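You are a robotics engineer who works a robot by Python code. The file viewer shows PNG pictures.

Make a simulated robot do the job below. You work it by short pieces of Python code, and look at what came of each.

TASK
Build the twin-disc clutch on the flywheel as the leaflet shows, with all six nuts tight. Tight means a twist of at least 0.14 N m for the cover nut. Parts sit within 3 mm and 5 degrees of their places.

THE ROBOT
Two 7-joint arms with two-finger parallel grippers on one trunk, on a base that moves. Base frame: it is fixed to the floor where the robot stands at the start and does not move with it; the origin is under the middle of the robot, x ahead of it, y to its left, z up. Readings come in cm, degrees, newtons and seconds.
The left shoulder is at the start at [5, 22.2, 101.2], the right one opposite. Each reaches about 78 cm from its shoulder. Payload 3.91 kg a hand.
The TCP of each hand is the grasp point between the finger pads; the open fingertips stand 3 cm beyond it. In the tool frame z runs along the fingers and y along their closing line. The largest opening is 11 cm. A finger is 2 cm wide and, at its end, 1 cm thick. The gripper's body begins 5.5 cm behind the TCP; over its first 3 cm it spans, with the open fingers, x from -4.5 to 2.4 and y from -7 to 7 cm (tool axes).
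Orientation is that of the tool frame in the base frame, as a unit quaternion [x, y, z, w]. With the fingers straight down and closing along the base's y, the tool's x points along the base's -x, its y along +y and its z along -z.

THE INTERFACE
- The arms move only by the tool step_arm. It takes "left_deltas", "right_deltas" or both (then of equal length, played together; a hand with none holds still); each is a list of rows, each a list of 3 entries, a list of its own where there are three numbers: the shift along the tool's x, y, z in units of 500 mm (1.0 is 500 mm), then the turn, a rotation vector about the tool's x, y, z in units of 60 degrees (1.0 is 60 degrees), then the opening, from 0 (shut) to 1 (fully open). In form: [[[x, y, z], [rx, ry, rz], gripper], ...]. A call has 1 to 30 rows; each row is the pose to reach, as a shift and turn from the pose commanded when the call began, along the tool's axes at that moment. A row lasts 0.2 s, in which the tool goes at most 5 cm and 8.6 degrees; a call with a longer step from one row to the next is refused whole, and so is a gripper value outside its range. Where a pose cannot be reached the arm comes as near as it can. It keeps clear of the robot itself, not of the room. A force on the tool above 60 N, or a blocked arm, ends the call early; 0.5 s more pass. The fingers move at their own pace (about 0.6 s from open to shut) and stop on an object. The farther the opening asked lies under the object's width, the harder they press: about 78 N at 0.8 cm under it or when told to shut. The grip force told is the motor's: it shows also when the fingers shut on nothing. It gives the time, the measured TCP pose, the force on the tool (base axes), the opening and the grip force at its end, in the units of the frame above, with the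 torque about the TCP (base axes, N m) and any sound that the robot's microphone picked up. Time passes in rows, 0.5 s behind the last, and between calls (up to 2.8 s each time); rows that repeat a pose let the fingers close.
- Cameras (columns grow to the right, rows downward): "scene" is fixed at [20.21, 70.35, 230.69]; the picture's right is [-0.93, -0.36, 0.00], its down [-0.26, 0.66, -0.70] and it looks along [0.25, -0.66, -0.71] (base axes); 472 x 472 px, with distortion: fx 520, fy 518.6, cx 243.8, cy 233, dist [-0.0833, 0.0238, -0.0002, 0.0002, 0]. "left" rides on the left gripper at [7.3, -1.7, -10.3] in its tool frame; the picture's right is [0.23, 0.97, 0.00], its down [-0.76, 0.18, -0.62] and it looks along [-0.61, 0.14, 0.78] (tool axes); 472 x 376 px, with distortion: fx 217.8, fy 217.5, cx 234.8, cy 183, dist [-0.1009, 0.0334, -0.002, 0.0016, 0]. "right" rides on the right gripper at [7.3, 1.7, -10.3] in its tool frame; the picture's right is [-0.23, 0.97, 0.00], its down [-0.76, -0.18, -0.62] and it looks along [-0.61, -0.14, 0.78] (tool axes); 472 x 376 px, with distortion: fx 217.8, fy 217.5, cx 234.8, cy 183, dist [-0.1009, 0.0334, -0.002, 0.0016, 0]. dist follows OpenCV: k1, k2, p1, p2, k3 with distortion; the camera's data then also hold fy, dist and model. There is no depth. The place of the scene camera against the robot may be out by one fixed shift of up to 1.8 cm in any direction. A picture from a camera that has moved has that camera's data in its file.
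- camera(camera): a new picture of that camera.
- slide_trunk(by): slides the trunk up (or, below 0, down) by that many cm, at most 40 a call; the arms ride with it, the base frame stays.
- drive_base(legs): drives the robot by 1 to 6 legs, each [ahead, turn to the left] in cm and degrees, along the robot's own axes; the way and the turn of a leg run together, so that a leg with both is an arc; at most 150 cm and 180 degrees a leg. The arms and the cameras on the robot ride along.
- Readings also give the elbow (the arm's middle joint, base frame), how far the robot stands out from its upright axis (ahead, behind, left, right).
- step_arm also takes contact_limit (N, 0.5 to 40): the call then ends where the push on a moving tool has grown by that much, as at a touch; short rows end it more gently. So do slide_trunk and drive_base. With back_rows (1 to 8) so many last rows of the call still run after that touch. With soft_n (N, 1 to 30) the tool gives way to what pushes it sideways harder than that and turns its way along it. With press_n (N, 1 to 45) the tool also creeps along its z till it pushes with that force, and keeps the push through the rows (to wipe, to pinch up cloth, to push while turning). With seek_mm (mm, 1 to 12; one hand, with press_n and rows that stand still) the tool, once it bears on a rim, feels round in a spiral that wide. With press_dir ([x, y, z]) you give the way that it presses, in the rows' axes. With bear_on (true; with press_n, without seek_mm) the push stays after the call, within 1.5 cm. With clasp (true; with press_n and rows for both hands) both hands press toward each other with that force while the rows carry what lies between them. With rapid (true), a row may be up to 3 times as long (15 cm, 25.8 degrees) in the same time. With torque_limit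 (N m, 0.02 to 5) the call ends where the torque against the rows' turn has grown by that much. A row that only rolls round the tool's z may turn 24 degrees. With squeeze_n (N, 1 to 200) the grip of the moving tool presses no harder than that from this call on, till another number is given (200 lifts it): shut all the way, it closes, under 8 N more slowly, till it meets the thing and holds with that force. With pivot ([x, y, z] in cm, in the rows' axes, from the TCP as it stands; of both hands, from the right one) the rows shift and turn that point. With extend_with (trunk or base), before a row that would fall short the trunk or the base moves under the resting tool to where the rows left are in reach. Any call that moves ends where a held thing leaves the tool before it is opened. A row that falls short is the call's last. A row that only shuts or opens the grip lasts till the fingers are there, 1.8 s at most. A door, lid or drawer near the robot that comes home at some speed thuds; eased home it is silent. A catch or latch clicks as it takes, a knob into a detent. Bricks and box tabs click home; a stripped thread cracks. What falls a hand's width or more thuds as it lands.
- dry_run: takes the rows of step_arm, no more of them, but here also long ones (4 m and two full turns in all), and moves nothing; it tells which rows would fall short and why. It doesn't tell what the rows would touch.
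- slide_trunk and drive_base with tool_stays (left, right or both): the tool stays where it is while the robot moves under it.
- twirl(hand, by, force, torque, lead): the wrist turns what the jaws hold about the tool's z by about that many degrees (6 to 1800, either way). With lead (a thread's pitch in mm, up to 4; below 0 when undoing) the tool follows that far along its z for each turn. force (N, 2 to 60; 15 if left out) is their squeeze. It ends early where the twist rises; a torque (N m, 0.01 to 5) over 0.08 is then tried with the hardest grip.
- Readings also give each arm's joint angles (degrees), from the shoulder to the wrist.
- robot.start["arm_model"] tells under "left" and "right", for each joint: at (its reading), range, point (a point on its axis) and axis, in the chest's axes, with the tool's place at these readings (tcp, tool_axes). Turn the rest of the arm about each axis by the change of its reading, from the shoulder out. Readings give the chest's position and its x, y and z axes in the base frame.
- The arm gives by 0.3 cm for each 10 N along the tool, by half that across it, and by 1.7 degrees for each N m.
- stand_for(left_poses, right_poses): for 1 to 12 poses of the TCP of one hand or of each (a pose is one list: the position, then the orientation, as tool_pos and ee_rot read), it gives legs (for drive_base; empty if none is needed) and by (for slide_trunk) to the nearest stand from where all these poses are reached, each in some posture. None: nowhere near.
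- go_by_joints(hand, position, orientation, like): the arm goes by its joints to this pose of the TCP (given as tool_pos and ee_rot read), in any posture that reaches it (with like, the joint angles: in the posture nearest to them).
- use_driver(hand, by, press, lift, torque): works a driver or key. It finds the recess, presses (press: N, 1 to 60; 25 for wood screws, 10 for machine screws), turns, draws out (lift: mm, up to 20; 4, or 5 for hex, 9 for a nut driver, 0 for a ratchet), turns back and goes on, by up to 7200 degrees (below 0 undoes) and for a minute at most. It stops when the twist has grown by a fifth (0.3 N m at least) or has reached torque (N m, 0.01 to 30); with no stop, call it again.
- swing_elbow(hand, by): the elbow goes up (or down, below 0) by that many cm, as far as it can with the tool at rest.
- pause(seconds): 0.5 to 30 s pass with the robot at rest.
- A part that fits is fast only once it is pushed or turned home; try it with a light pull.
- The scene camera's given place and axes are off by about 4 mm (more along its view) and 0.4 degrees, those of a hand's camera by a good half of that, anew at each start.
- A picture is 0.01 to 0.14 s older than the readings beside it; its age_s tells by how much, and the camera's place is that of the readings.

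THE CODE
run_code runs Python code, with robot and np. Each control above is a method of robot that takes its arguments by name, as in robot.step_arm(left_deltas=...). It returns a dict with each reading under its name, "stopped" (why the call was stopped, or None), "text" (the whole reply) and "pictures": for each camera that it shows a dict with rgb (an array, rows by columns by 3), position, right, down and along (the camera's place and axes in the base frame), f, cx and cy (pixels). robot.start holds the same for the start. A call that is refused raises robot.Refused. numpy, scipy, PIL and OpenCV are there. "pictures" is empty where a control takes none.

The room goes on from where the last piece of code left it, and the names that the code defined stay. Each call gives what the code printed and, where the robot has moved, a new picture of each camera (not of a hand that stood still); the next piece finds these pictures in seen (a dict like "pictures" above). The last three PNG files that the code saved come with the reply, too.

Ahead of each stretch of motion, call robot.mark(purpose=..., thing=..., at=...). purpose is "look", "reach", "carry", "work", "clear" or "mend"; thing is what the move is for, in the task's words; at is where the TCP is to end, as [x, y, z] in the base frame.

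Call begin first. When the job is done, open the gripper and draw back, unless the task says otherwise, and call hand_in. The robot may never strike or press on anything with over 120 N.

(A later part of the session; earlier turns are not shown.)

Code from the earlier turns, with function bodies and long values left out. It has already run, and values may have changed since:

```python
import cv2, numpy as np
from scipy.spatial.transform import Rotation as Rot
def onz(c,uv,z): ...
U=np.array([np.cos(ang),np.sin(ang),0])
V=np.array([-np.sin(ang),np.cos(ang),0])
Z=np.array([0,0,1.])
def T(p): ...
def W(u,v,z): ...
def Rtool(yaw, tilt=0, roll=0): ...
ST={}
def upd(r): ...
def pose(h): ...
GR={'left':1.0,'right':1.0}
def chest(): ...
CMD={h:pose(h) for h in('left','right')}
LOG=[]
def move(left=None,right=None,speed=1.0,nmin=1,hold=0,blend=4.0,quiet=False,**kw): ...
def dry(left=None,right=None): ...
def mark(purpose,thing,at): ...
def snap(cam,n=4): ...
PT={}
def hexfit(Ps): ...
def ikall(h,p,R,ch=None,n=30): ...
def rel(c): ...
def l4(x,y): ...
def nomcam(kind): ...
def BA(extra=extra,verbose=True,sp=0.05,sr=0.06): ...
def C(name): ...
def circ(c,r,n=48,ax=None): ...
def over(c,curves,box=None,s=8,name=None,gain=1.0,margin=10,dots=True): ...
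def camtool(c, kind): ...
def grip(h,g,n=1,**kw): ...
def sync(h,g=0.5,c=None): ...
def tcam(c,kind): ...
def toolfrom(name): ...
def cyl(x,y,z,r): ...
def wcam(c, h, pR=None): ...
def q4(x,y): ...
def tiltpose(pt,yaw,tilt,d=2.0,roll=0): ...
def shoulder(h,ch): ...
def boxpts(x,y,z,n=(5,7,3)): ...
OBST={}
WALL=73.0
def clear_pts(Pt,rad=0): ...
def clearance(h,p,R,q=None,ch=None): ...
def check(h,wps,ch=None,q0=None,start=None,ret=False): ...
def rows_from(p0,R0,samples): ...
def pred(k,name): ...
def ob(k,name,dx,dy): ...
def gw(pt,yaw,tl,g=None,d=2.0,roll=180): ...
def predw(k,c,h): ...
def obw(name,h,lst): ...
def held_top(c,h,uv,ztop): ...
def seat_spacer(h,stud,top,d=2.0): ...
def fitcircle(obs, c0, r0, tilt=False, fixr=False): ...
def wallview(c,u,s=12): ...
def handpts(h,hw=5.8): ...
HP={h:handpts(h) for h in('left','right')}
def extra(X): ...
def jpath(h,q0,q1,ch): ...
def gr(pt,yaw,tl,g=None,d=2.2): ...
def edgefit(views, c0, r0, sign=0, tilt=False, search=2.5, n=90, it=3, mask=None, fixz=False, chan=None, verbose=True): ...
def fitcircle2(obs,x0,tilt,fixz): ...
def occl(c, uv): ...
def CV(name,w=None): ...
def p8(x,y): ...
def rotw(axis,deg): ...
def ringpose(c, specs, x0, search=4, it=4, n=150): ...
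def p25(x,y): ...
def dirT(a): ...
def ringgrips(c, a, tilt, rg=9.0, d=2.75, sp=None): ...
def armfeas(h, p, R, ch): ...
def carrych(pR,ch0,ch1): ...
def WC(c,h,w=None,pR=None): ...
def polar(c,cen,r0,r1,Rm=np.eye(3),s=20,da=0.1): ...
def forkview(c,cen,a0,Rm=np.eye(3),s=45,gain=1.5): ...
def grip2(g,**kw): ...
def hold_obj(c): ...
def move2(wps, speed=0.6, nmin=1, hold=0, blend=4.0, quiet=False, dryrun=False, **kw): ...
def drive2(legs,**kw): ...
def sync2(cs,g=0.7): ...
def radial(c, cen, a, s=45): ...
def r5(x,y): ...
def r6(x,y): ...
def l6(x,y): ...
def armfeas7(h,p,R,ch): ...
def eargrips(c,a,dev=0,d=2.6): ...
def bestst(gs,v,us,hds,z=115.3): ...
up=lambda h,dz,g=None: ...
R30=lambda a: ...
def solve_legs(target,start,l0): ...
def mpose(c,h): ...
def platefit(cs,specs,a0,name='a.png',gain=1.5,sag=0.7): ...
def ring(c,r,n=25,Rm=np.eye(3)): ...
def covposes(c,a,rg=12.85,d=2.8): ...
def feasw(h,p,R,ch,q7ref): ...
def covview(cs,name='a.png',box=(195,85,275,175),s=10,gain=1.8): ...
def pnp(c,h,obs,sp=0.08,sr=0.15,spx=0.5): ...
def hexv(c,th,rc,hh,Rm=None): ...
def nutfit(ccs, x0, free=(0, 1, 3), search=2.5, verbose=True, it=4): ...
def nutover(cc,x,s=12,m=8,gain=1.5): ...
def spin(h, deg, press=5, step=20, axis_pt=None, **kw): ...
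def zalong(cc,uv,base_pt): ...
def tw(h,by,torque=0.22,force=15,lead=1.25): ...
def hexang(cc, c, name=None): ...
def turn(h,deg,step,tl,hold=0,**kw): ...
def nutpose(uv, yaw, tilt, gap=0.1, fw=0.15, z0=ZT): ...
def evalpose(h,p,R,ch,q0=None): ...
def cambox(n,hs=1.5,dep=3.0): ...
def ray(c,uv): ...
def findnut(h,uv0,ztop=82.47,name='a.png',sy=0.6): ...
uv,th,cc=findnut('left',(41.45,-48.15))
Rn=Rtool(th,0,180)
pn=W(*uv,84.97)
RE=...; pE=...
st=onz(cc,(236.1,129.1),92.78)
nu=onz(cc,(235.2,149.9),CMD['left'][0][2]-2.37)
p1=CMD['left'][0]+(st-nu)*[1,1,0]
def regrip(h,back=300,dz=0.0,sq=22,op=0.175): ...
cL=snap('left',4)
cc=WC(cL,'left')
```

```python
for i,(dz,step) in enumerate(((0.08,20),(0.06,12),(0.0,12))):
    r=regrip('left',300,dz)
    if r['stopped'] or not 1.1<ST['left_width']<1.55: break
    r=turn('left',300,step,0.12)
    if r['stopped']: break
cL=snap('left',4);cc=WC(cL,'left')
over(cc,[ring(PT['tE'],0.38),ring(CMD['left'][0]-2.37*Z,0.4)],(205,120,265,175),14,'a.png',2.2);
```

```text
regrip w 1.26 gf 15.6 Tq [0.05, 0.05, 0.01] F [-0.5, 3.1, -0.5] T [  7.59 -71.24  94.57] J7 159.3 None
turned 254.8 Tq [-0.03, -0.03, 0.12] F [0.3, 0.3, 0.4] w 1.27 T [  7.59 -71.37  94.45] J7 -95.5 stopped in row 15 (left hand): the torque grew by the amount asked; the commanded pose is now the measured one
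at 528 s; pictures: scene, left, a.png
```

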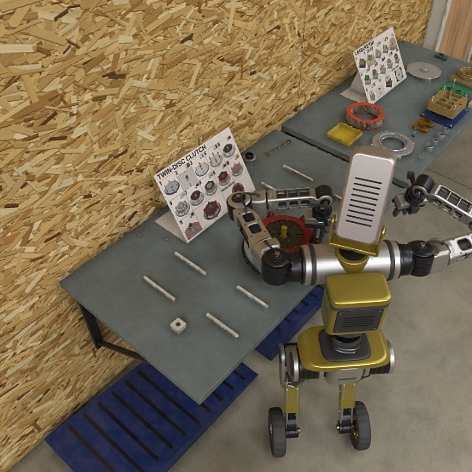

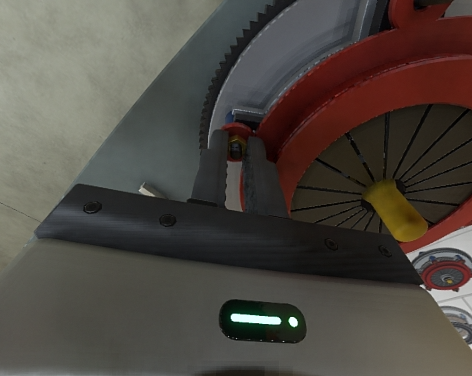

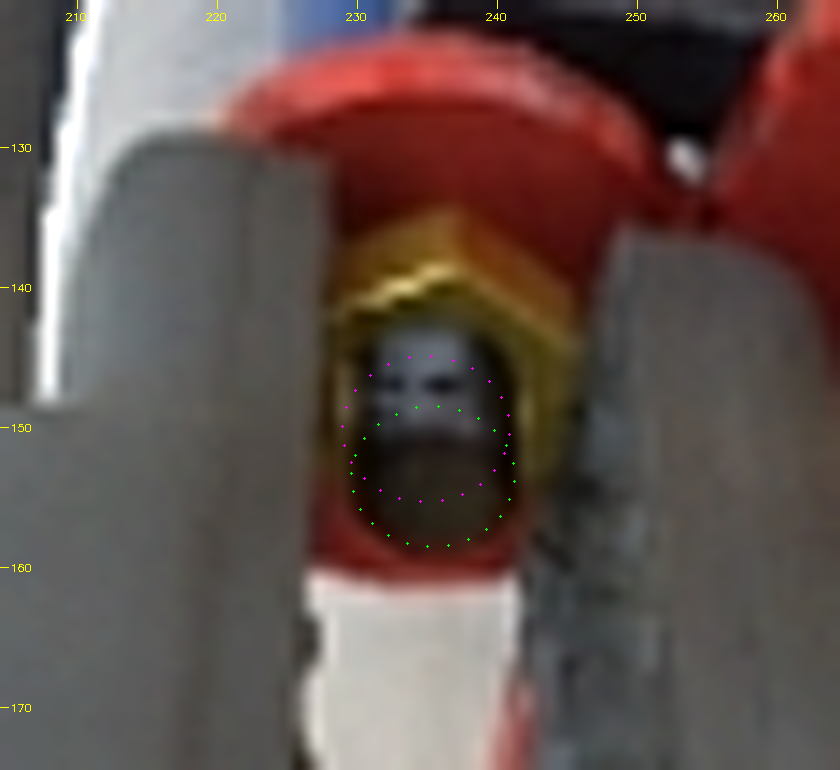

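```python
r=grip('left',0,squeeze_n=200)
def tighten(h,target=0.25,first=6,step=4,nmax=10):
    for i in range(nmax):
        r=turn(h,first if i==0 else step,2,None);tq=r[h+'_torque'][2]
        if 'sound' in r['text'] or 'crack' in r['text']: print(r['text'][-300:])
        if tq>=target or r['stopped']: break
    return r
r=tighten('left')
cL=snap('left',4);cc=WC(cL,'left')
over(cc,[],(205,120,265,175),14,'a.png',2.2);
```

```text
t=528.2 stopped=None
 left: T[  7.59 -71.37  94.44] F[-1.3, 0.5, 0.5] Tq[0.02, -0.06, 0.17] w1.21 gf72.8 q[87.7, 21.4, -83.8, 115.3, -89.7, 96.2, -95.5] elb[ 27.72 -51.06 110.77] err[-0.01 -0.15 -0.22] [0. 0. 0.]
 left_mean force: [-0.25, 0.06, 0.39]
 right_mean force: [-0.05, 0.44, -0.21]
 left joints allow a turn about the tool's z of: [70.0, -260.0]
 stops so far: 1
 chest [-17.88 -49.16 111.52]
turned 5.6 Tq [-0.01, 0.07, 0.3] F [0.4, 0.4, 0.2] w 1.21 T [  7.58 -71.37  94.44] J7 -101.1 None
at 529 s; pictures: scene, left, a.png
```

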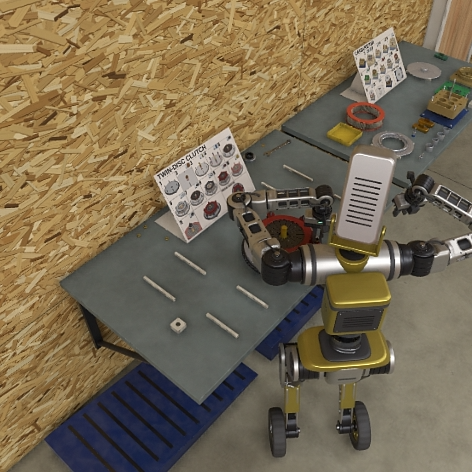

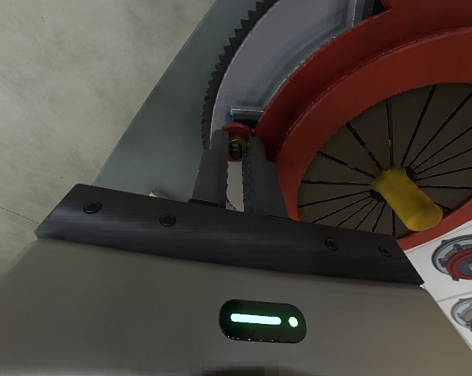

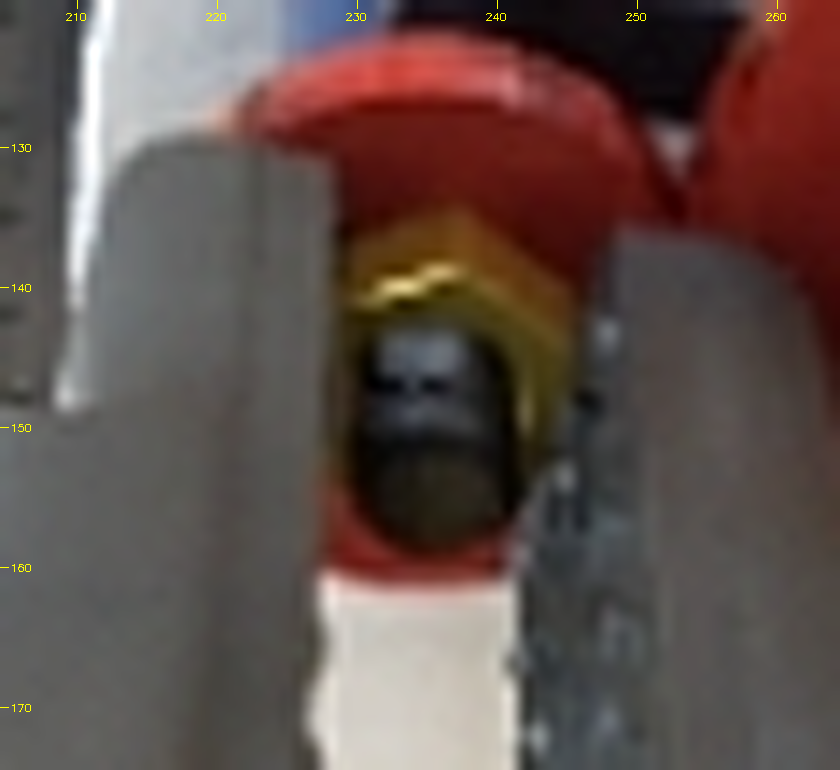

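```python
mark('clear','second nut',CMD['left'][0])
r=grip('left',0.19);sync('left',0.7)
ZT=81.95
def nutpose(uv,yaw,tilt,gap=0.08,fw=None,z0=None):
    z0=ZT if z0 is None else z0;R=Rtool(yaw,tilt,180)
    if tilt==0: return W(uv[0],uv[1],z0+gap+3.0),R
    if fw is None: t=np.tan(np.radians(tilt));fw=0.15*(1/t-t)
    corner=W(uv[0],uv[1],z0+gap)-fw*dirT(yaw)
    return corner-R@np.array([-0.96,0,3.0]),R
yawof=lambda R:np.degrees(np.arctan2(R[:,0]@V,R[:,0]@U))
print(yawof(CMD['left'][1]))
p3,R3=nutpose(T(PT['n3']),-59.5,36)
p0,R0=CMD['left']
wl=[(p0+6.5*Z,R0,None),(W(28,-57,101.5),Rtool(-150,5,180),0.25),(W(47,-40,96),Rtool(-75,28,180),None),(p3+3.5*Z,R3,0.25)]
d=dry(left=wl+[(p3,R3,0.25)]);check('left',wl+[(p3,R3,0.25)]);
```

```text
t=529.8 stopped=None
 left: T[  7.58 -71.37  94.44] F[-0.9, 0.2, 0.4] Tq[-0.01, 0.0, 0.02] w2.12 gf0.0 q[87.7, 21.4, -83.8, 115.2, -89.7, 96.3, -101.6] elb[ 27.72 -51.06 110.77] err[-0.02 -0.15 -0.22] [ 0.16 -0.14 -0.21]
 left_mean force: [-0.21, -0.08, 0.35]
 right_mean force: [0.08, 0.27, 0.5]
 left joints allow a turn about the tool's z of: [70.0, -270.0]
 stops so far: 1
 chest [-17.87 -49.16 111.52]
119.21696130631605
29 rows; every row is in reach
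 end q [ 72.  82. -93.  64. -55.  43. -50.] elb [ 26. -21. 110.] err 0.00 margin 13 {'leaflet': 3.7, 'table': 4.8, 'tool': 8.8, 'drum': 9.8}
at 530 s; pictures: scene, left
```

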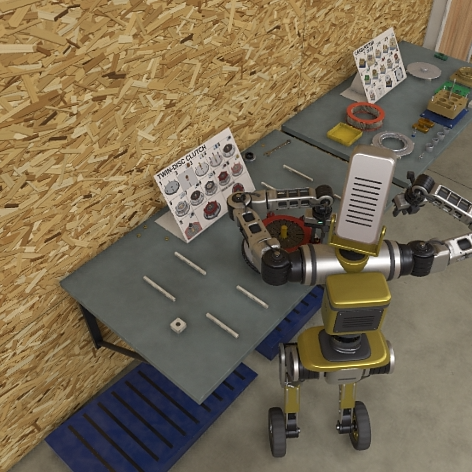

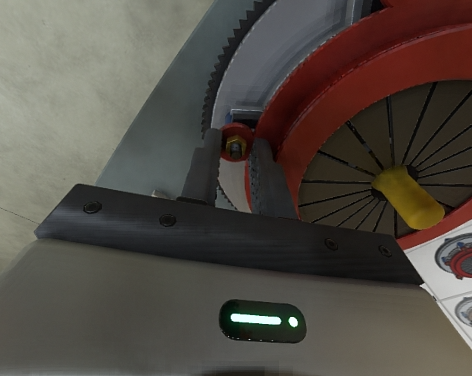

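```python
mark('reach','third nut',p3)
r=move(left=wl)
uv,th,cc=findnut('left',T(PT['n3'])[:2],82.55)
```

```text
t=535.9 stopped=None
 left: T[ 57.66 -40.6   88.43] F[0.2, 0.0, 0.7] Tq[0.0, 0.03, 0.0] w2.79 gf0.2 q[71.3, 83.8, -85.1, 65.4, -60.6, 48.3, -45.3] elb[ 26.24 -20.29 110.24] err[ 0.23 -0.11 -0.09] [ 0.13  0.   -0.02]
 left joints allow a turn about the tool's z of: [120.0, -220.0]
 stops so far: 1
 chest [-17.78 -49.18 111.83]
c [ 57.96 -41.49  82.55] r 0.42 lean [ 0. -0.] med 0.019 [90]
corner angle (np.float64(57.36991861257556), np.float64(14.463442290110324))
at 536 s; pictures: scene, left, a.png
```

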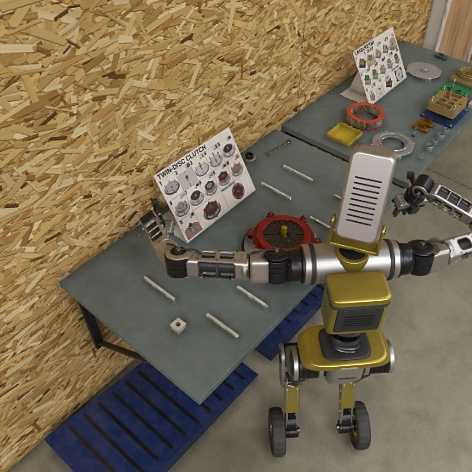

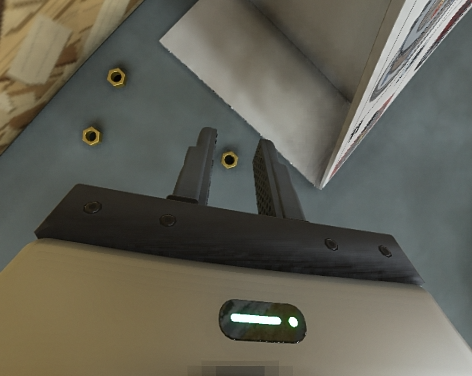

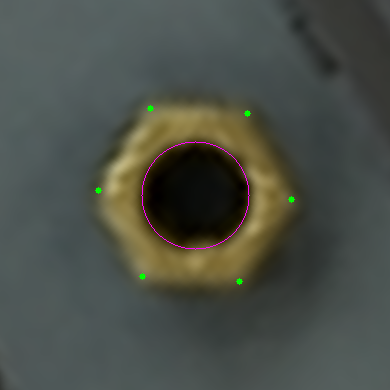

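```python
NUV={}
for k in('n4','n5'):
    x=edgefit([(cc,None)],(*T(PT[k])[:2],82.55),0.42,sign=1,chan=[0.6,0.4,0],fixz=True,search=2);NUV[k]=x[:2];print(k,hexang(cc,W(*x[:3])))
print('wall',[T(onz(cc,q,81.95)) for q in((143,0),(70,78),(0,157))],'foot',[T(onz(cc,q,82.1)) for q in((160,41),(320,190),(193,0))],'gusset',[T(onz(cc,q,82.1)) for q in((352,103),(250,0))])
p3,R3=nutpose(uv,-62,36)
r=move(left=[(p3,R3,0.25)],contact_limit=3,nmin=5)
r=grip('left',0,squeeze_n=40)
cL0=snap('left',4);cc0=WC(cL0,'left')
over(cc0,[ring(W(*uv,82.57),0.42)],(205,135,265,190),14,'a.png',1.8);
```

```text
c [ 67.81 -35.44  82.55] r 0.43 lean [-0. -0.] med 0.014 [90]
n4 (np.float64(6.903387453027207), np.float64(19.18793889498405))
c [ 69.46 -40.43  82.55] r 0.42 lean [ 0. -0.] med 0.011 [90]
n5 (np.float64(57.50091724176618), np.float64(18.7366832178661))
wall [array([ 72.54, -46.94,  81.95]), array([ 72.5 , -37.84,  81.95]), array([ 72.46, -29.09,  81.95])] foot [array([ 69.05, -45.23,  82.1 ]), array([ 49.59, -45.13,  82.1 ]), array([ 69.48, -49.91,  82.1 ])] gusset [array([ 52.63, -53.61,  82.1 ]), array([ 66.01, -53.6 ,  82.1 ])]
t=537.6 stopped=None
 left: T[ 57.45 -40.59  84.99] F[0.2, 0.3, 1.1] Tq[0.02, 0.01, 0.0] w2.79 gf0.0 q[66.2, 81.3, -85.7, 61.6, -53.8, 45.5, -53.7] elb[ 26.22 -20.99 109.33] err[-0.03 -0.06 -0.03] [-0.03  0.06 -0.2 ]
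 left joints allow a turn about the tool's z of: [120.0, -230.0]
 stops so far: 1
 chest [-17.79 -49.17 111.83]
t=539.1 stopped=None
 left: T[ 57.45 -40.62  85.  ] F[-0.4, 0.1, 0.0] Tq[0.0, -0.01, 0.0] w1.21 gf38.1 q[66.3, 81.3, -85.7, 61.7, -53.9, 45.5, -53.6] elb[ 26.22 -20.99 109.33] err[-0.04 -0.09 -0.02] [-0.03  0.06 -0.2 ]
 left_mean force: [-0.08, 0.19, 0.65]
 right_mean force: [-0.09, 0.09, -0.01]
 left joints allow a turn about the tool's z of: [120.0, -230.0]
 stops so far: 1
 chest [-17.78 -49.17 111.82]
at 539 s; pictures: scene, left, a.png
```

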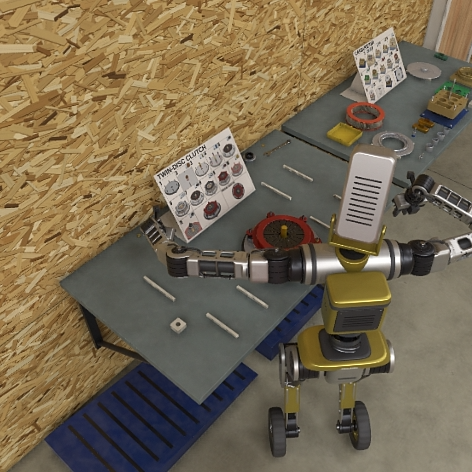

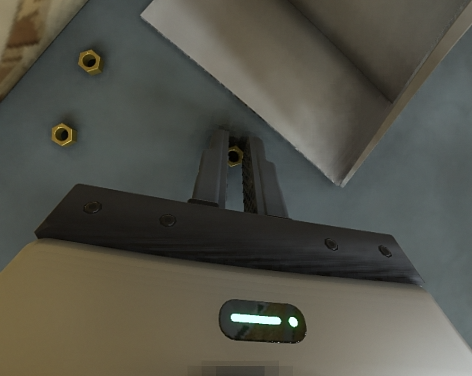

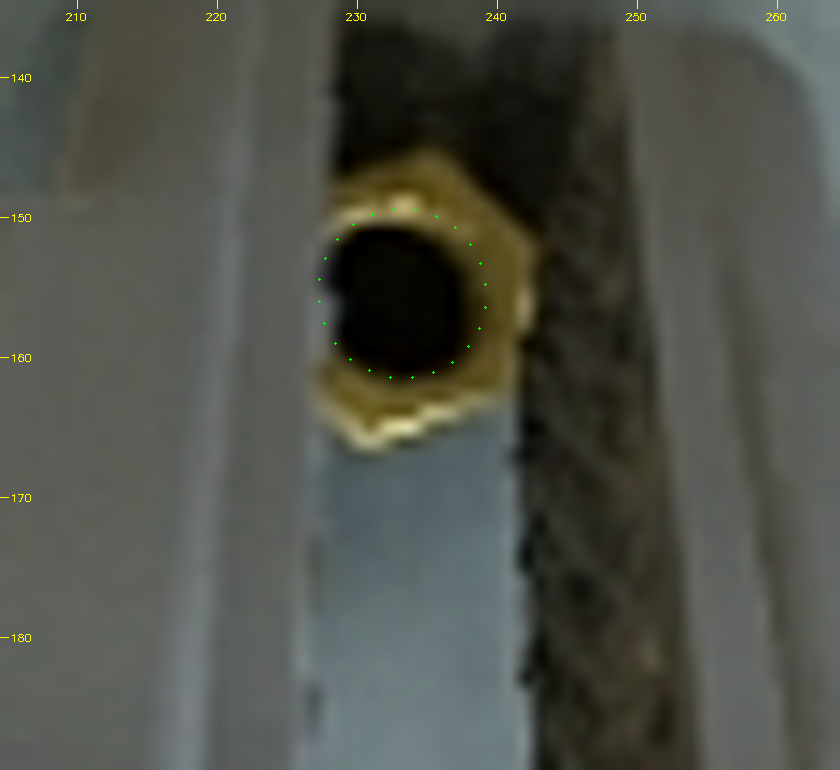

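```python
def inhand(cc,h,uvpx,ztop):
    nu=onz(cc,uvpx,ztop);return CMD[h][1].T@(nu-CMD[h][0])
NT=inhand(cc0,'left',(233.2,156.0),82.57);print('nut top centre in tool',NT)
RC=Rtool(-100,36,180)
def at_nut(pt_top,R,NT): return pt_top-R@NT
pC=at_nut(PT['tC']+(0.62+2.0)*Z,RC,NT)
p0,R0=CMD['left']
wl=[(p0+4*Z-1*dirT(-62),R0,0),(W(46,-42,97),Rtool(-70,36,180),0),(pC+2.5*Z,RC,0),(pC,RC,0)]
d=dry(left=wl+[(pC-3*Z,RC,0)]);check('left',wl+[(pC-3*Z,RC,0)])
if 'every row' in d['text']:
    mark('carry','third nut',pC-2.9*Z)
    r=move(left=wl,blend=3.0)
    cL=snap('left',5);sync('left',0.5,cL);cc=WC(cL,'left')
    over(cc,[ring(PT['tC'],0.38),ring(CMD['left'][0]+CMD['left'][1]@NT,0.42),ring(PT['tC']-1.4*Z,1.5)],(205,130,265,185),14,'a.png',1.8)
```

```text
nut top centre in tool [-0.59  0.    2.6 ]
15 rows; every row is in reach
 end q [ 76.  62. -76. 109. -90.  58. -10.] elb [ 30. -30. 108.] err 0.00 margin 31 {'drum': 3.5, 'leaflet': 4.1, 'fly': 5.0, 'tB': 5.3}
t=542.3 stopped=None
 left: T[ 29.33 -70.18  97.9 ] F[-0.1, -0.1, -0.2] Tq[0.03, 0.0, -0.01] w1.21 gf38.1 q[80.7, 62.0, -75.6, 109.3, -86.7, 61.1, -9.0] elb[ 30.52 -30.52 109.4 ] err[-0.19  0.18  0.08] [-0.36  0.24 -0.03]
 left joints allow a turn about the tool's z of: [160.0, -180.0]
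 stops so far: 1
 chest [-17.86 -49.25 111.56]
at 542 s; pictures: scene, left, a.png
```

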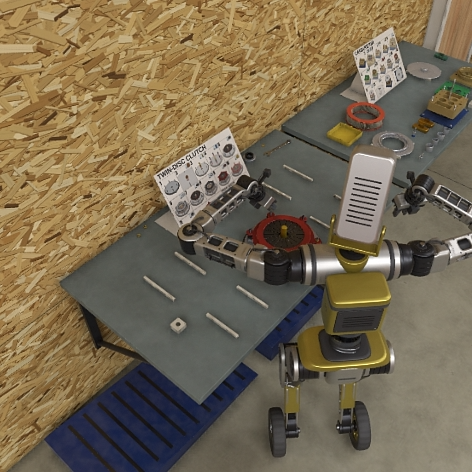

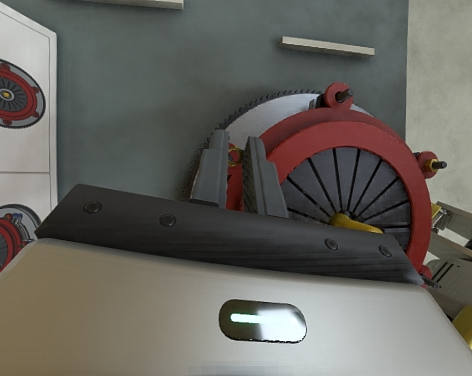

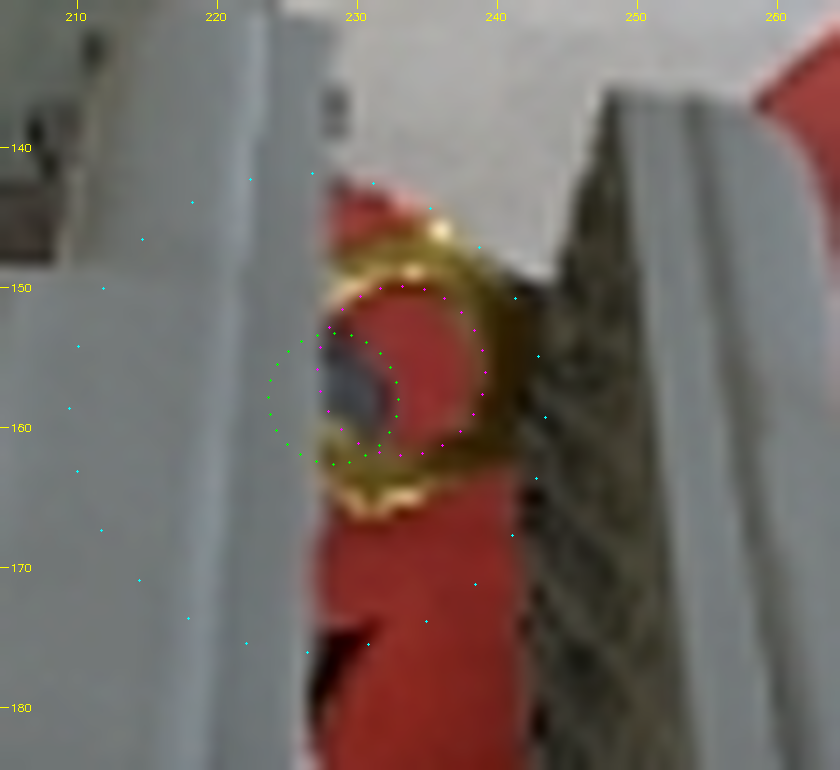

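```python
st=onz(cc,(228.1,157.9),92.78);nu=CMD['left'][0]+CMD['left'][1]@NT;print(T(st),T(nu))
p1=CMD['left'][0]+(st-nu)*[1,1,0]+(93.7-nu[2])*Z
r=move(left=[(p1,RC,0),(p1-1.5*Z,RC,0)],contact_limit=3,nmin=7,blend=0.3)
print('nut top',T(CMD['left'][0]+CMD['left'][1]@NT))
cL=snap('left',4);cc=WC(cL,'left')
over(cc,[ring(PT['tC'],0.38),ring(CMD['left'][0]+CMD['left'][1]@NT,0.42)],(205,130,265,185),14,'a.png',1.8);
```

```text
[ 29.41 -71.32  92.78] [ 29.33 -71.29  95.38]
t=544.4 stopped=stopped in row 7 (left hand): the force on the tool changed by as much as was asked; the commanded pose now lies on the row's line, as far along as the tool got
 left: T[ 29.62 -70.3   95.02] F[0.8, 0.3, 0.1] Tq[-0.01, -0.02, 0.02] w1.21 gf38.5 q[77.6, 61.8, -77.0, 108.9, -89.2, 58.4, -9.7] elb[ 30.45 -30.48 108.47] err[0. 0. 0.] [0. 0. 0.]
 left joints allow a turn about the tool's z of: [160.0, -180.0]
 stops so far: 1
 stopped in row 7 (left hand): the force on the tool changed by as much as was asked; the commanded pose now lies on the row's line, as far along as the tool got
 chest [-17.86 -49.25 111.56]
nut top [ 29.44 -71.31  92.56]
at 544 s; pictures: scene, left, a.png
```

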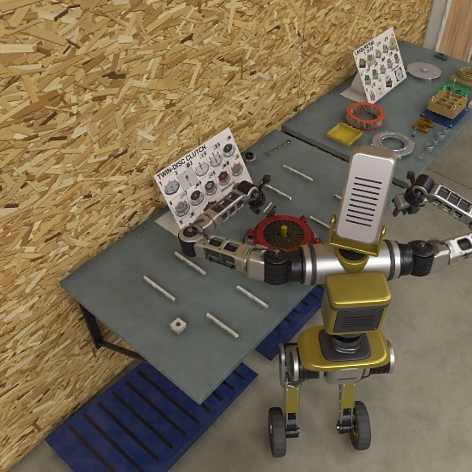

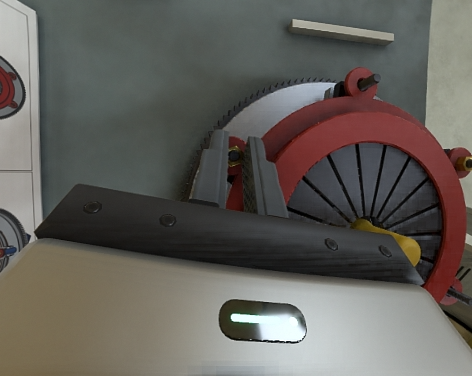

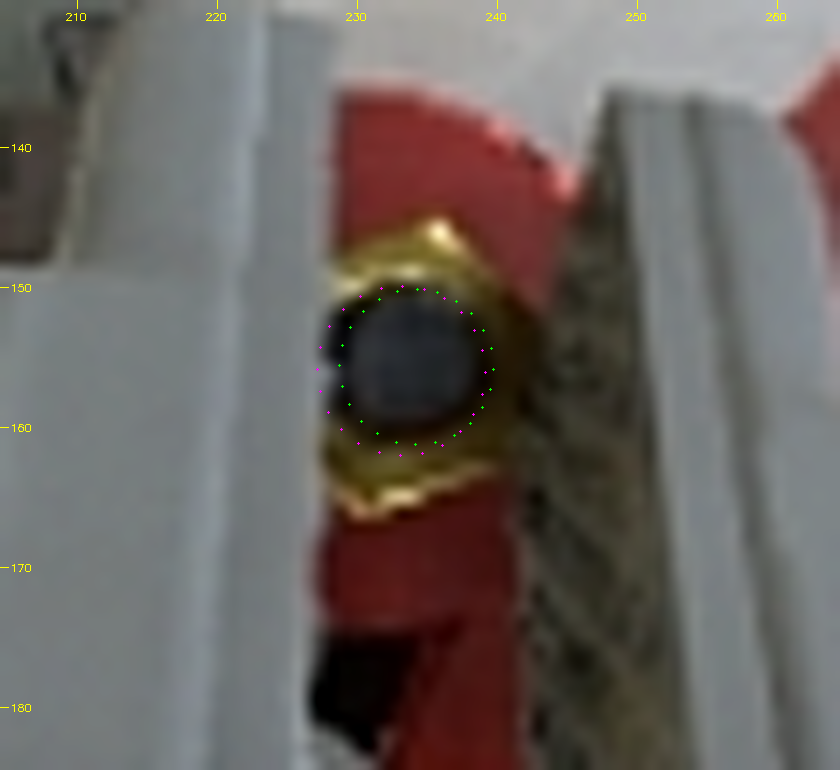

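```python
def upright(h,top,NT,yaw0,t0,yaw1,op=0.19,zt=2.48,n=4):
    w=[]
    for s in np.linspace(0,1,n+1)[1:]:
        R=Rtool(yaw0+s*(yaw1-yaw0),t0*(1-s),180);w.append((top-R@((1-s)*NT+s*np.array([0,0,zt])),R,op))
    return w
top=CMD['left'][0]+CMD['left'][1]@NT;top=(top+PT['tC'])/2*[1,1,0]+92.56*Z
wl=upright('left',top,NT,-100,36,20)
mark('work','third nut',top+2*Z)
r=grip('left',0.19)
r=move(left=wl,blend=1.0)
cL=snap('left',4);cc=WC(cL,'left')
over(cc,[ring(PT['tC'],0.38),ring(top,0.42),hexv(top,20,0.75,0)[:6]],(205,120,265,175),14,'a.png',1.8);
```

```text
t=545.0 stopped=None
 left: T[ 29.61 -70.36  94.86] F[0.5, 0.7, 0.0] Tq[-0.03, 0.03, 0.0] w2.09 gf0.0 q[77.6, 61.6, -77.0, 108.7, -89.2, 58.4, -9.8] elb[ 30.44 -30.72 108.6 ] err[-0.03 -0.06 -0.16] [0. 0. 0.]
 left_mean force: [0.15, 0.17, 0.17]
 right_mean force: [0.29, -0.28, -0.08]
 left joints allow a turn about the tool's z of: [160.0, -180.0]
 stops so far: 1
 chest [-17.86 -49.25 111.56]
t=549.0 stopped=None
 left: T[ 29.2  -71.26  95.05] F[0.4, -0.3, 0.6] Tq[0.02, 0.0, -0.01] w2.09 gf0.2 q[82.4, 38.0, -75.1, 90.6, -96.1, 100.1, 116.8] elb[ 30.67 -43.   108.89] err[-0.19  0.12  0.01] [-0.12  0.11 -0.05]
 left joints allow a turn about the tool's z of: [280.0, -50.0]
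 stops so far: 1
 chest [-17.75 -49.23 111.82]
at 549 s; pictures: scene, left, a.png
```

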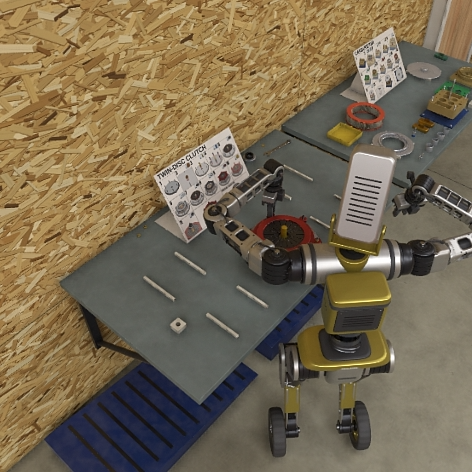

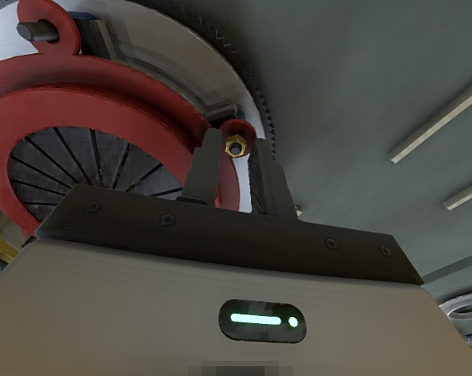

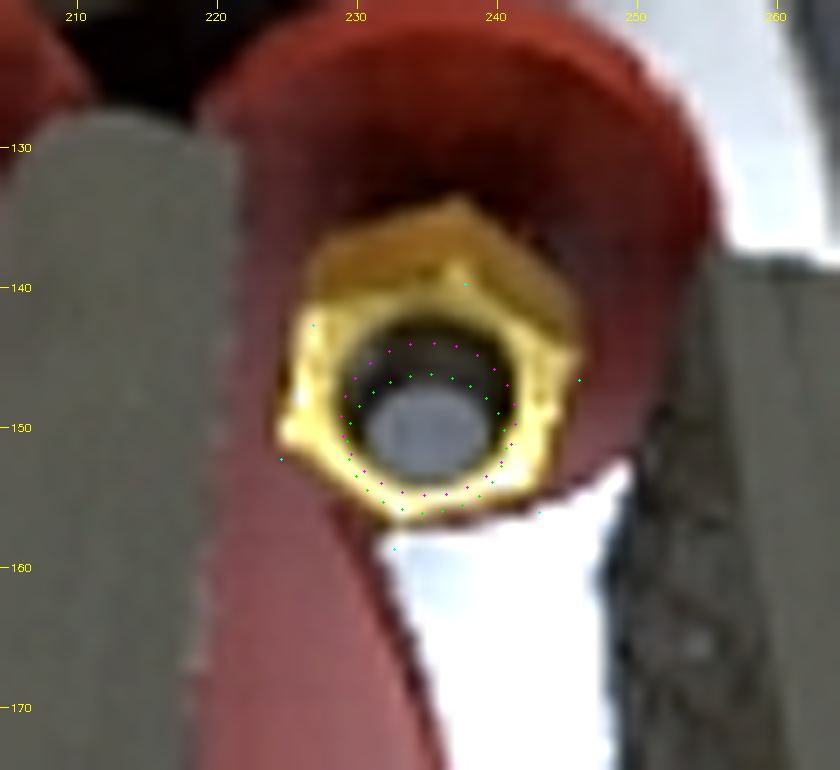

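```python
def rundown(h,done,nmax=7):
    zs=[94.74,94.66,94.58,94.54,94.52,94.52,94.52];zprev=pose(h)[0][2]-0.08;tot=done
    for i in range(nmax):
        dz=float(np.clip(zprev-zs[i],0,0.15));dz=dz if dz>0.03 else 0.0
        r=regrip(h,300,dz);zprev=pose(h)[0][2]
        if r['stopped'] or not 1.1<ST[h+'_width']<1.55: return None
        r=turn(h,300,23.5 if tot<1000 else 18,0.12);tot+=300
        if r['stopped']: return r
    return None
r=grip('left',0,squeeze_n=35)
r=spin('left',270,5,step=22.5)
r=rundown('left',270)
cL=snap('left',4);cc=WC(cL,'left')
over(cc,[ring(PT['tC'],0.38)],(205,120,265,175),14,'a.png',2.2);
```

```text
t=550.3 stopped=None
 left: T[ 29.19 -71.24  95.04] F[0.0, 3.1, -0.1] Tq[0.04, -0.01, 0.02] w1.2 gf28.7 q[82.4, 37.8, -75.1, 90.3, -96.0, 100.4, 116.8] elb[ 30.87 -43.06 109.09] err[-0.19  0.14  0.  ] [0.11 0.   0.07]
 left_mean force: [-0.42, 1.2, 0.29]
 right_mean force: [-0.17, 0.07, 0.2]
 left joints allow a turn about the tool's z of: [280.0, -50.0]
 stops so far: 1
 chest [-17.76 -49.22 111.82]
t=553.8 stopped=None
 left: T[ 29.32 -71.31  94.86] F[1.7, 0.6, 4.3] Tq[0.03, -0.06, 0.01] w1.2 gf29.4 q[85.3, 38.6, -79.5, 90.5, -93.9, 97.4, -152.9] elb[ 30.49 -42.95 110.11] err[0. 0. 0.] [0. 0. 0.]
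 left joints allow a turn about the tool's z of: [10.0, -330.0]
 stops so far: 1
 chest [-17.76 -49.23 111.82]
regrip w 1.22 gf 17.3 Tq [0.02, -0.02, 0.0] F [0.3, 1.0, 0.0] T [ 29.44 -71.37  94.62] J7 146.2 None
turned 299.5 Tq [0.04, 0.0, 0.02] F [1.1, 1.2, 0.4] w 1.22 T [ 29.37 -71.35  94.47] J7 -153.3 None
regrip w 1.23 gf 16.1 Tq [-0.01, -0.01, 0.0] F [0.0, 0.0, -0.7] T [ 29.27 -71.44  94.48] J7 146.7 None
turned 300.0 Tq [0.06, -0.06, 0.02] F [0.8, 1.0, -0.1] w 1.23 T [ 29.38 -71.39  94.4 ] J7 -153.3 None
regrip w 1.23 gf 15.5 Tq [0.03, -0.03, -0.02] F [-0.3, 0.7, 0.8] T [ 29.35 -71.41  94.49] J7 146.1 None
turned 299.3 Tq [-0.05, -0.04, 0.01] F [2.8, -1.4, -0.4] w 1.23 T [ 29.37 -71.43  94.54] J7 -153.2 None
regrip w 1.23 gf 16.0 Tq [0.0, 0.03, 0.0] F [-0.7, 0.1, 0.2] T [ 29.37 -71.49  94.63] J7 146.1 None
turned 278.2 Tq [0.03, 0.03, -0.08] F [-0.3, -0.5, -0.4] w 1.23 T [ 29.44 -71.47  94.49] J7 -132.1 stopped in row 17 (left hand): the torque grew by the amount asked; the commanded pose is now the measured one
at 584 s; pictures: scene, left, a.png
```

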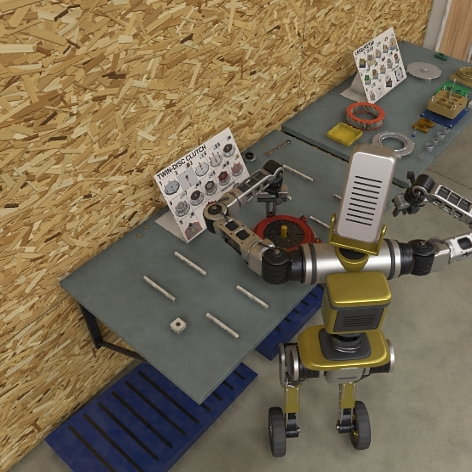

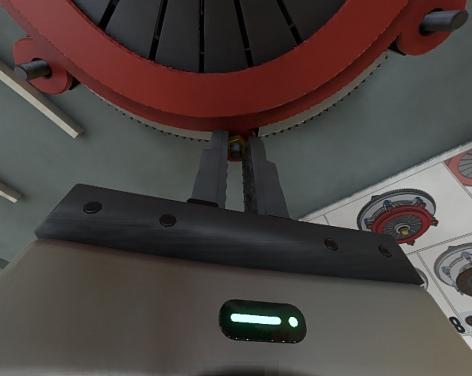

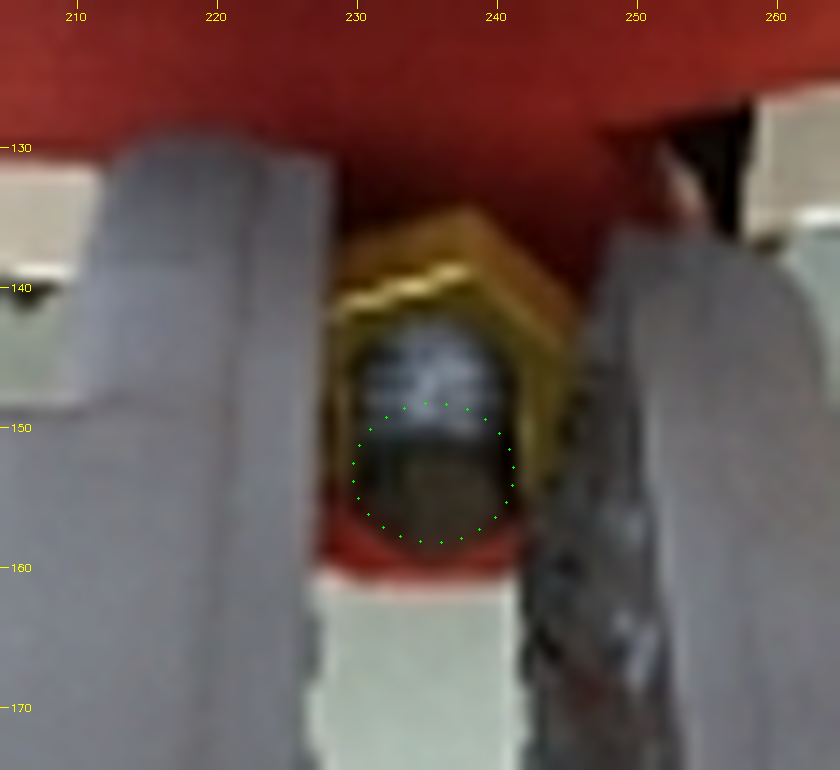

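```python
r=grip('left',0,squeeze_n=200)
r=tighten('left',first=7)
print(yawof(CMD['left'][1]))
```

```text
t=585.0 stopped=None
 left: T[ 29.44 -71.47  94.49] F[0.1, -0.2, 0.1] Tq[0.08, -0.04, -0.04] w1.19 gf73.3 q[83.5, 38.4, -77.9, 90.6, -95.4, 98.0, -132.2] elb[ 30.52 -42.91 109.66] err[ 0.06 -0.19 -0.33] [ 0.   -0.   -0.16]
 left_mean force: [0.01, -0.18, -0.52]
 right_mean force: [0.38, 0.06, 0.67]
 left joints allow a turn about the tool's z of: [40.0, -300.0]
 stops so far: 1
 chest [-17.93 -49.2  111.98]
turned 6.4 Tq [-0.02, 0.02, 0.28] F [-0.6, -0.3, 0.5] w 1.19 T [ 29.43 -71.48  94.49] J7 -138.6 None
124.1202701029129
at 586 s; pictures: scene, left
```

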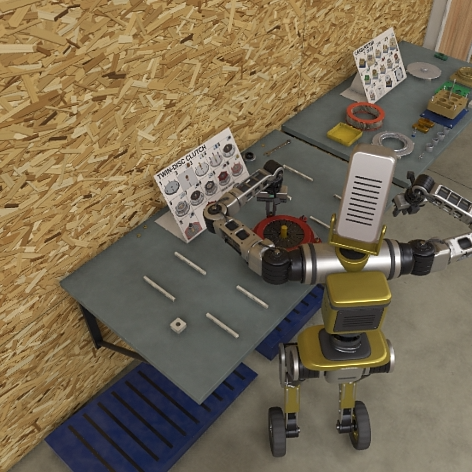

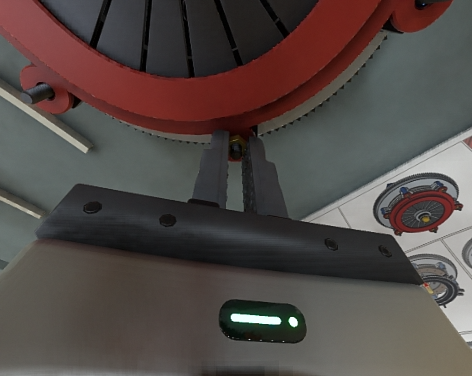

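```python
mark('clear','third nut',CMD['left'][0])
r=grip('left',0.19);CMD['left']=(pose('left')[0],CMD['left'][1])
def clear_pts(Pt,rad=0):
    out={}
    for k,(u,v,r,zt_) in OBST.items():
        dr=np.hypot(Pt[:,0]-u,Pt[:,1]-v)-r;dz=Pt[:,2]-zt_
        out[k]=np.min(np.where((dr>0)&(dz>0),np.hypot(dr,dz),np.maximum(dr,dz))-rad)
    on=(Pt[:,0]>-6)
    out['table']=np.min((Pt[:,2]-81.9-rad)[on]) if on.any() else 99
    out['wall']=np.min(WALL-Pt[:,0]-rad)
    df=-(Pt[:,0]-49.6)*0.87+(Pt[:,2]-82)*0.493;dt=Pt[:,2]-108.8
    box=lambda D:np.where((D>0).any(1),np.linalg.norm(np.maximum(D,0),axis=1),D.max(1))-rad
    sheet=box(np.stack([np.maximum(Pt[:,1]+45.1,-87.7-Pt[:,1]),np.maximum(df,-df-0.8),dt],1))
    guss=box(np.stack([np.maximum(Pt[:,1]+53.3,-79.5-Pt[:,1]),df,dt],1))
    out['leaflet']=min(sheet.min(),guss.min())
    return out
for h in HP:
    t_=np.linspace(0,2*np.pi,25);HP[h]=np.vstack([HP[h]]+[np.c_[4.6*np.cos(t_),4.6*np.sin(t_),np.full(25,z)] for z in np.arange(-23,-11,1.)])
ch=chest()
for k,yaw,tl in(('n4',7,30),('n4',7,33),('n4',7,36),('n5',-2.5,40),('n5',-10,40),('n5',-15,40),('n5',-20,40)):
    p,R=nutpose(NUV[k],yaw,tl);o_=evalpose('left',p,R,ch)
    print('  ',k,yaw,tl,o_[0].round(),'err %.2f mg %.0f'%o_[1:3],'feas %.0f'%armfeas('left',p,R,ch),'leaf %.1f wall %.1f'%o_[5:7])
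p4,R4=nutpose(NUV['n4'],7,34)
p0,R0=CMD['left']
wl=[(p0+4*Z,R0,None),(W(36,-57,99),Rtool(-150,3,180),0.25),(W(47,-40,97),Rtool(-65,15,180),None),(W(60,-34,92),Rtool(-3,32,180),None),(p4+3.5*Z,R4,0.25)]
d=dry(left=wl+[(p4,R4,0.25)]);check('left',wl+[(p4,R4,0.25)]);
```

```text
t=586.7 stopped=None
 left: T[ 29.43 -71.48  94.49] F[-0.1, 1.0, 0.0] Tq[0.03, -0.02, 0.03] w2.06 gf0.1 q[83.6, 38.5, -78.0, 90.6, -95.3, 97.9, -139.1] elb[ 30.78 -42.68 109.84] err[ 0.05 -0.2  -0.33] [-0.2   0.15 -0.06]
 left_mean force: [-0.2, -0.1, -0.1]
 right_mean force: [0.05, -0.17, 0.0]
 left joints allow a turn about the tool's z of: [30.0, -310.0]
 stops so far: 1
 chest [-17.93 -49.2  111.98]
   n4 7 30 [ 75.  62. -90.  35. -98.  50.  32.] err 0.00 mg 33 feas 5 leaf 3.7 wall 3.1
   n4 7 33 [  75.   65.  -92.   41. -103.   47.   38.] err 0.00 mg 39 feas 14 leaf 3.6 wall 4.0
   n4 7 36 [  74.   67.  -93.   46. -108.   44.   44.] err 0.00 mg 44 feas 21 leaf 3.5 wall 4.9
   n5 -2.5 40 [  73.   62.  -91.   42. -106.   38.   36.] err 0.00 mg 40 feas 15 leaf 0.5 wall 4.3
   n5 -10 40 [ 72.  64. -88.  41. -98.  35.  21.] err 0.00 mg 39 feas 14 leaf 1.9 wall 4.2
   n5 -15 40 [ 70.  64. -85.  40. -91.  35.   9.] err 0.00 mg 38 feas 12 leaf 2.8 wall 3.9
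   n5 -20 40 [ 67.  64. -80.  37. -85.  36.  -3.] err 0.00 mg 35 feas 8 leaf 3.7 wall 3.5
36 rows; every row is in reach
 end q [  69.   66.  -81.   43. -110.   48.   39.] elb [ 29. -28. 107.] err 0.00 margin 12 {'leaflet': 3.5, 'wall': 4.3, 'table': 5.1, 'drum': 9.7}
at 587 s; pictures: scene, left
```

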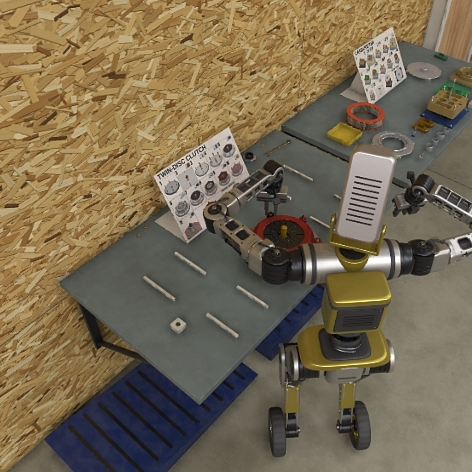

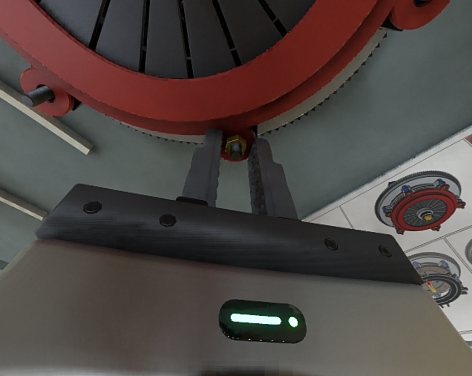

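```python
mark('reach','fourth nut',p4)
r=move(left=wl)
uv,th,cc=findnut('left',NUV['n4'],82.55)
```

```text
t=594.6 stopped=None
 left: T[ 66.72 -35.39  88.42] F[-1.2, -0.1, 0.4] Tq[-0.03, 0.01, -0.01] w2.68 gf0.1 q[71.6, 68.6, -77.8, 47.4, -112.2, 53.5, 39.0] elb[ 29.39 -26.84 108.67] err[-0.03  0.19 -0.13] [-0.18 -0.01  0.11]
 left joints allow a turn about the tool's z of: [210.0, -130.0]
 stops so far: 1
 chest [-17.94 -49.19 112.02]
c [ 67.74 -35.58  82.55] r 0.40 lean [-0. -0.] med 0.019 [90]
corner angle (np.float64(6.75810593138304), np.float64(13.957705190144674))
at 595 s; pictures: scene, left, a.png
```

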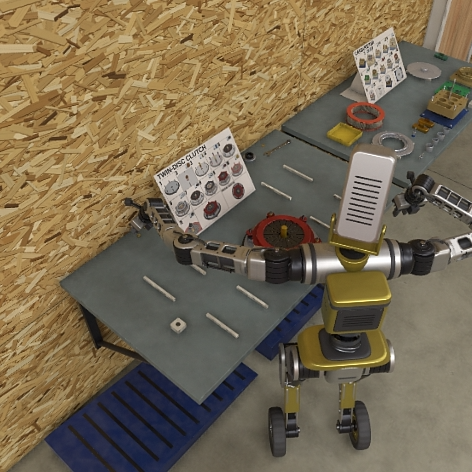

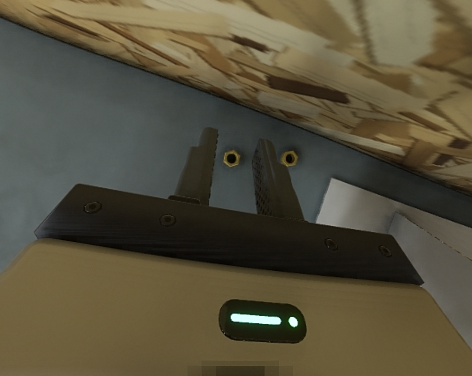

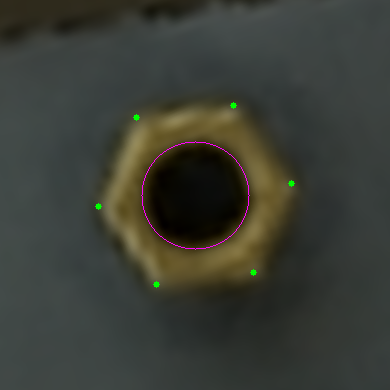

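```python
p4,R4=nutpose(uv,6.8,34)
r=move(left=[(p4,R4,0.25)],contact_limit=3,nmin=5)
r=grip('left',0,squeeze_n=40)
cL0=snap('left',4);cc0=WC(cL0,'left')
x=edgefit([(cc0,(200,340))],(*uv,82.57),0.42,sign=1,chan=[0.6,0.4,0],fixz=True,search=2)
over(cc0,[ring(W(*uv,82.57),0.42)],(205,135,265,190),14,'b.png',1.8)
NT=CMD['left'][1].T@(W(*uv,82.57)-CMD['left'][0]);NT[1]=0;print(NT)
RD=Rtool(-30,34,180);pD=at_nut(PT['tD']+2.62*Z,RD,NT);p0,R0=CMD['left']
wl=[(p0+4*Z-1.5*U+0.5*V,R0,0),(W(48,-36,95),Rtool(-5,34,180),0),(W(33,-60,102),Rtool(-25,34,180),0),(pD+4.5*Z,RD,0),(pD,RD,0)]
d=dry(left=wl+[(pD-3*Z,RD,0)]);check('left',wl+[(pD-3*Z,RD,0)]);
```

```text
t=596.4 stopped=None
 left: T[ 66.53 -35.6   85.03] F[1.1, 0.1, 0.1] Tq[0.04, -0.03, -0.04] w2.68 gf0.0 q[67.4, 66.2, -78.2, 44.4, -111.4, 48.9, 39.9] elb[ 29.53 -27.76 107.06] err[-0.17  0.16 -0.02] [-0.16 -0.12  0.2 ]
 left joints allow a turn about the tool's z of: [210.0, -130.0]
 stops so far: 1
 chest [-17.94 -49.2  112.02]
t=597.4 stopped=None
 left: T[ 66.54 -35.63  85.03] F[-0.8, -0.5, 0.2] Tq[-0.02, 0.01, -0.02] w1.22 gf38.8 q[67.5, 66.2, -78.2, 44.4, -111.4, 48.9, 39.9] elb[ 29.53 -27.76 107.06] err[-0.17  0.13 -0.02] [-0.16 -0.12  0.2 ]
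 left_mean force: [0.09, 0.12, 0.06]
 right_mean force: [0.17, -0.19, -0.17]
 left joints allow a turn about the tool's z of: [210.0, -130.0]
 stops so far: 1
 chest [-17.94 -49.2  112.02]
c [ 67.76 -35.48  82.57] r 0.43 lean [0. 0.] med 0.011 [81]
[-0.56  0.    2.62]
20 rows; every row is in reach
 end q [  80.   22.  -83.  114. -131.  105.  100.] elb [ 28. -51. 108.] err 0.00 margin 4 {'leaflet': 3.3, 'drum': 3.8, 'tool': 4.2, 'wall': 4.9}
at 597 s; pictures: scene, left, b.png
```

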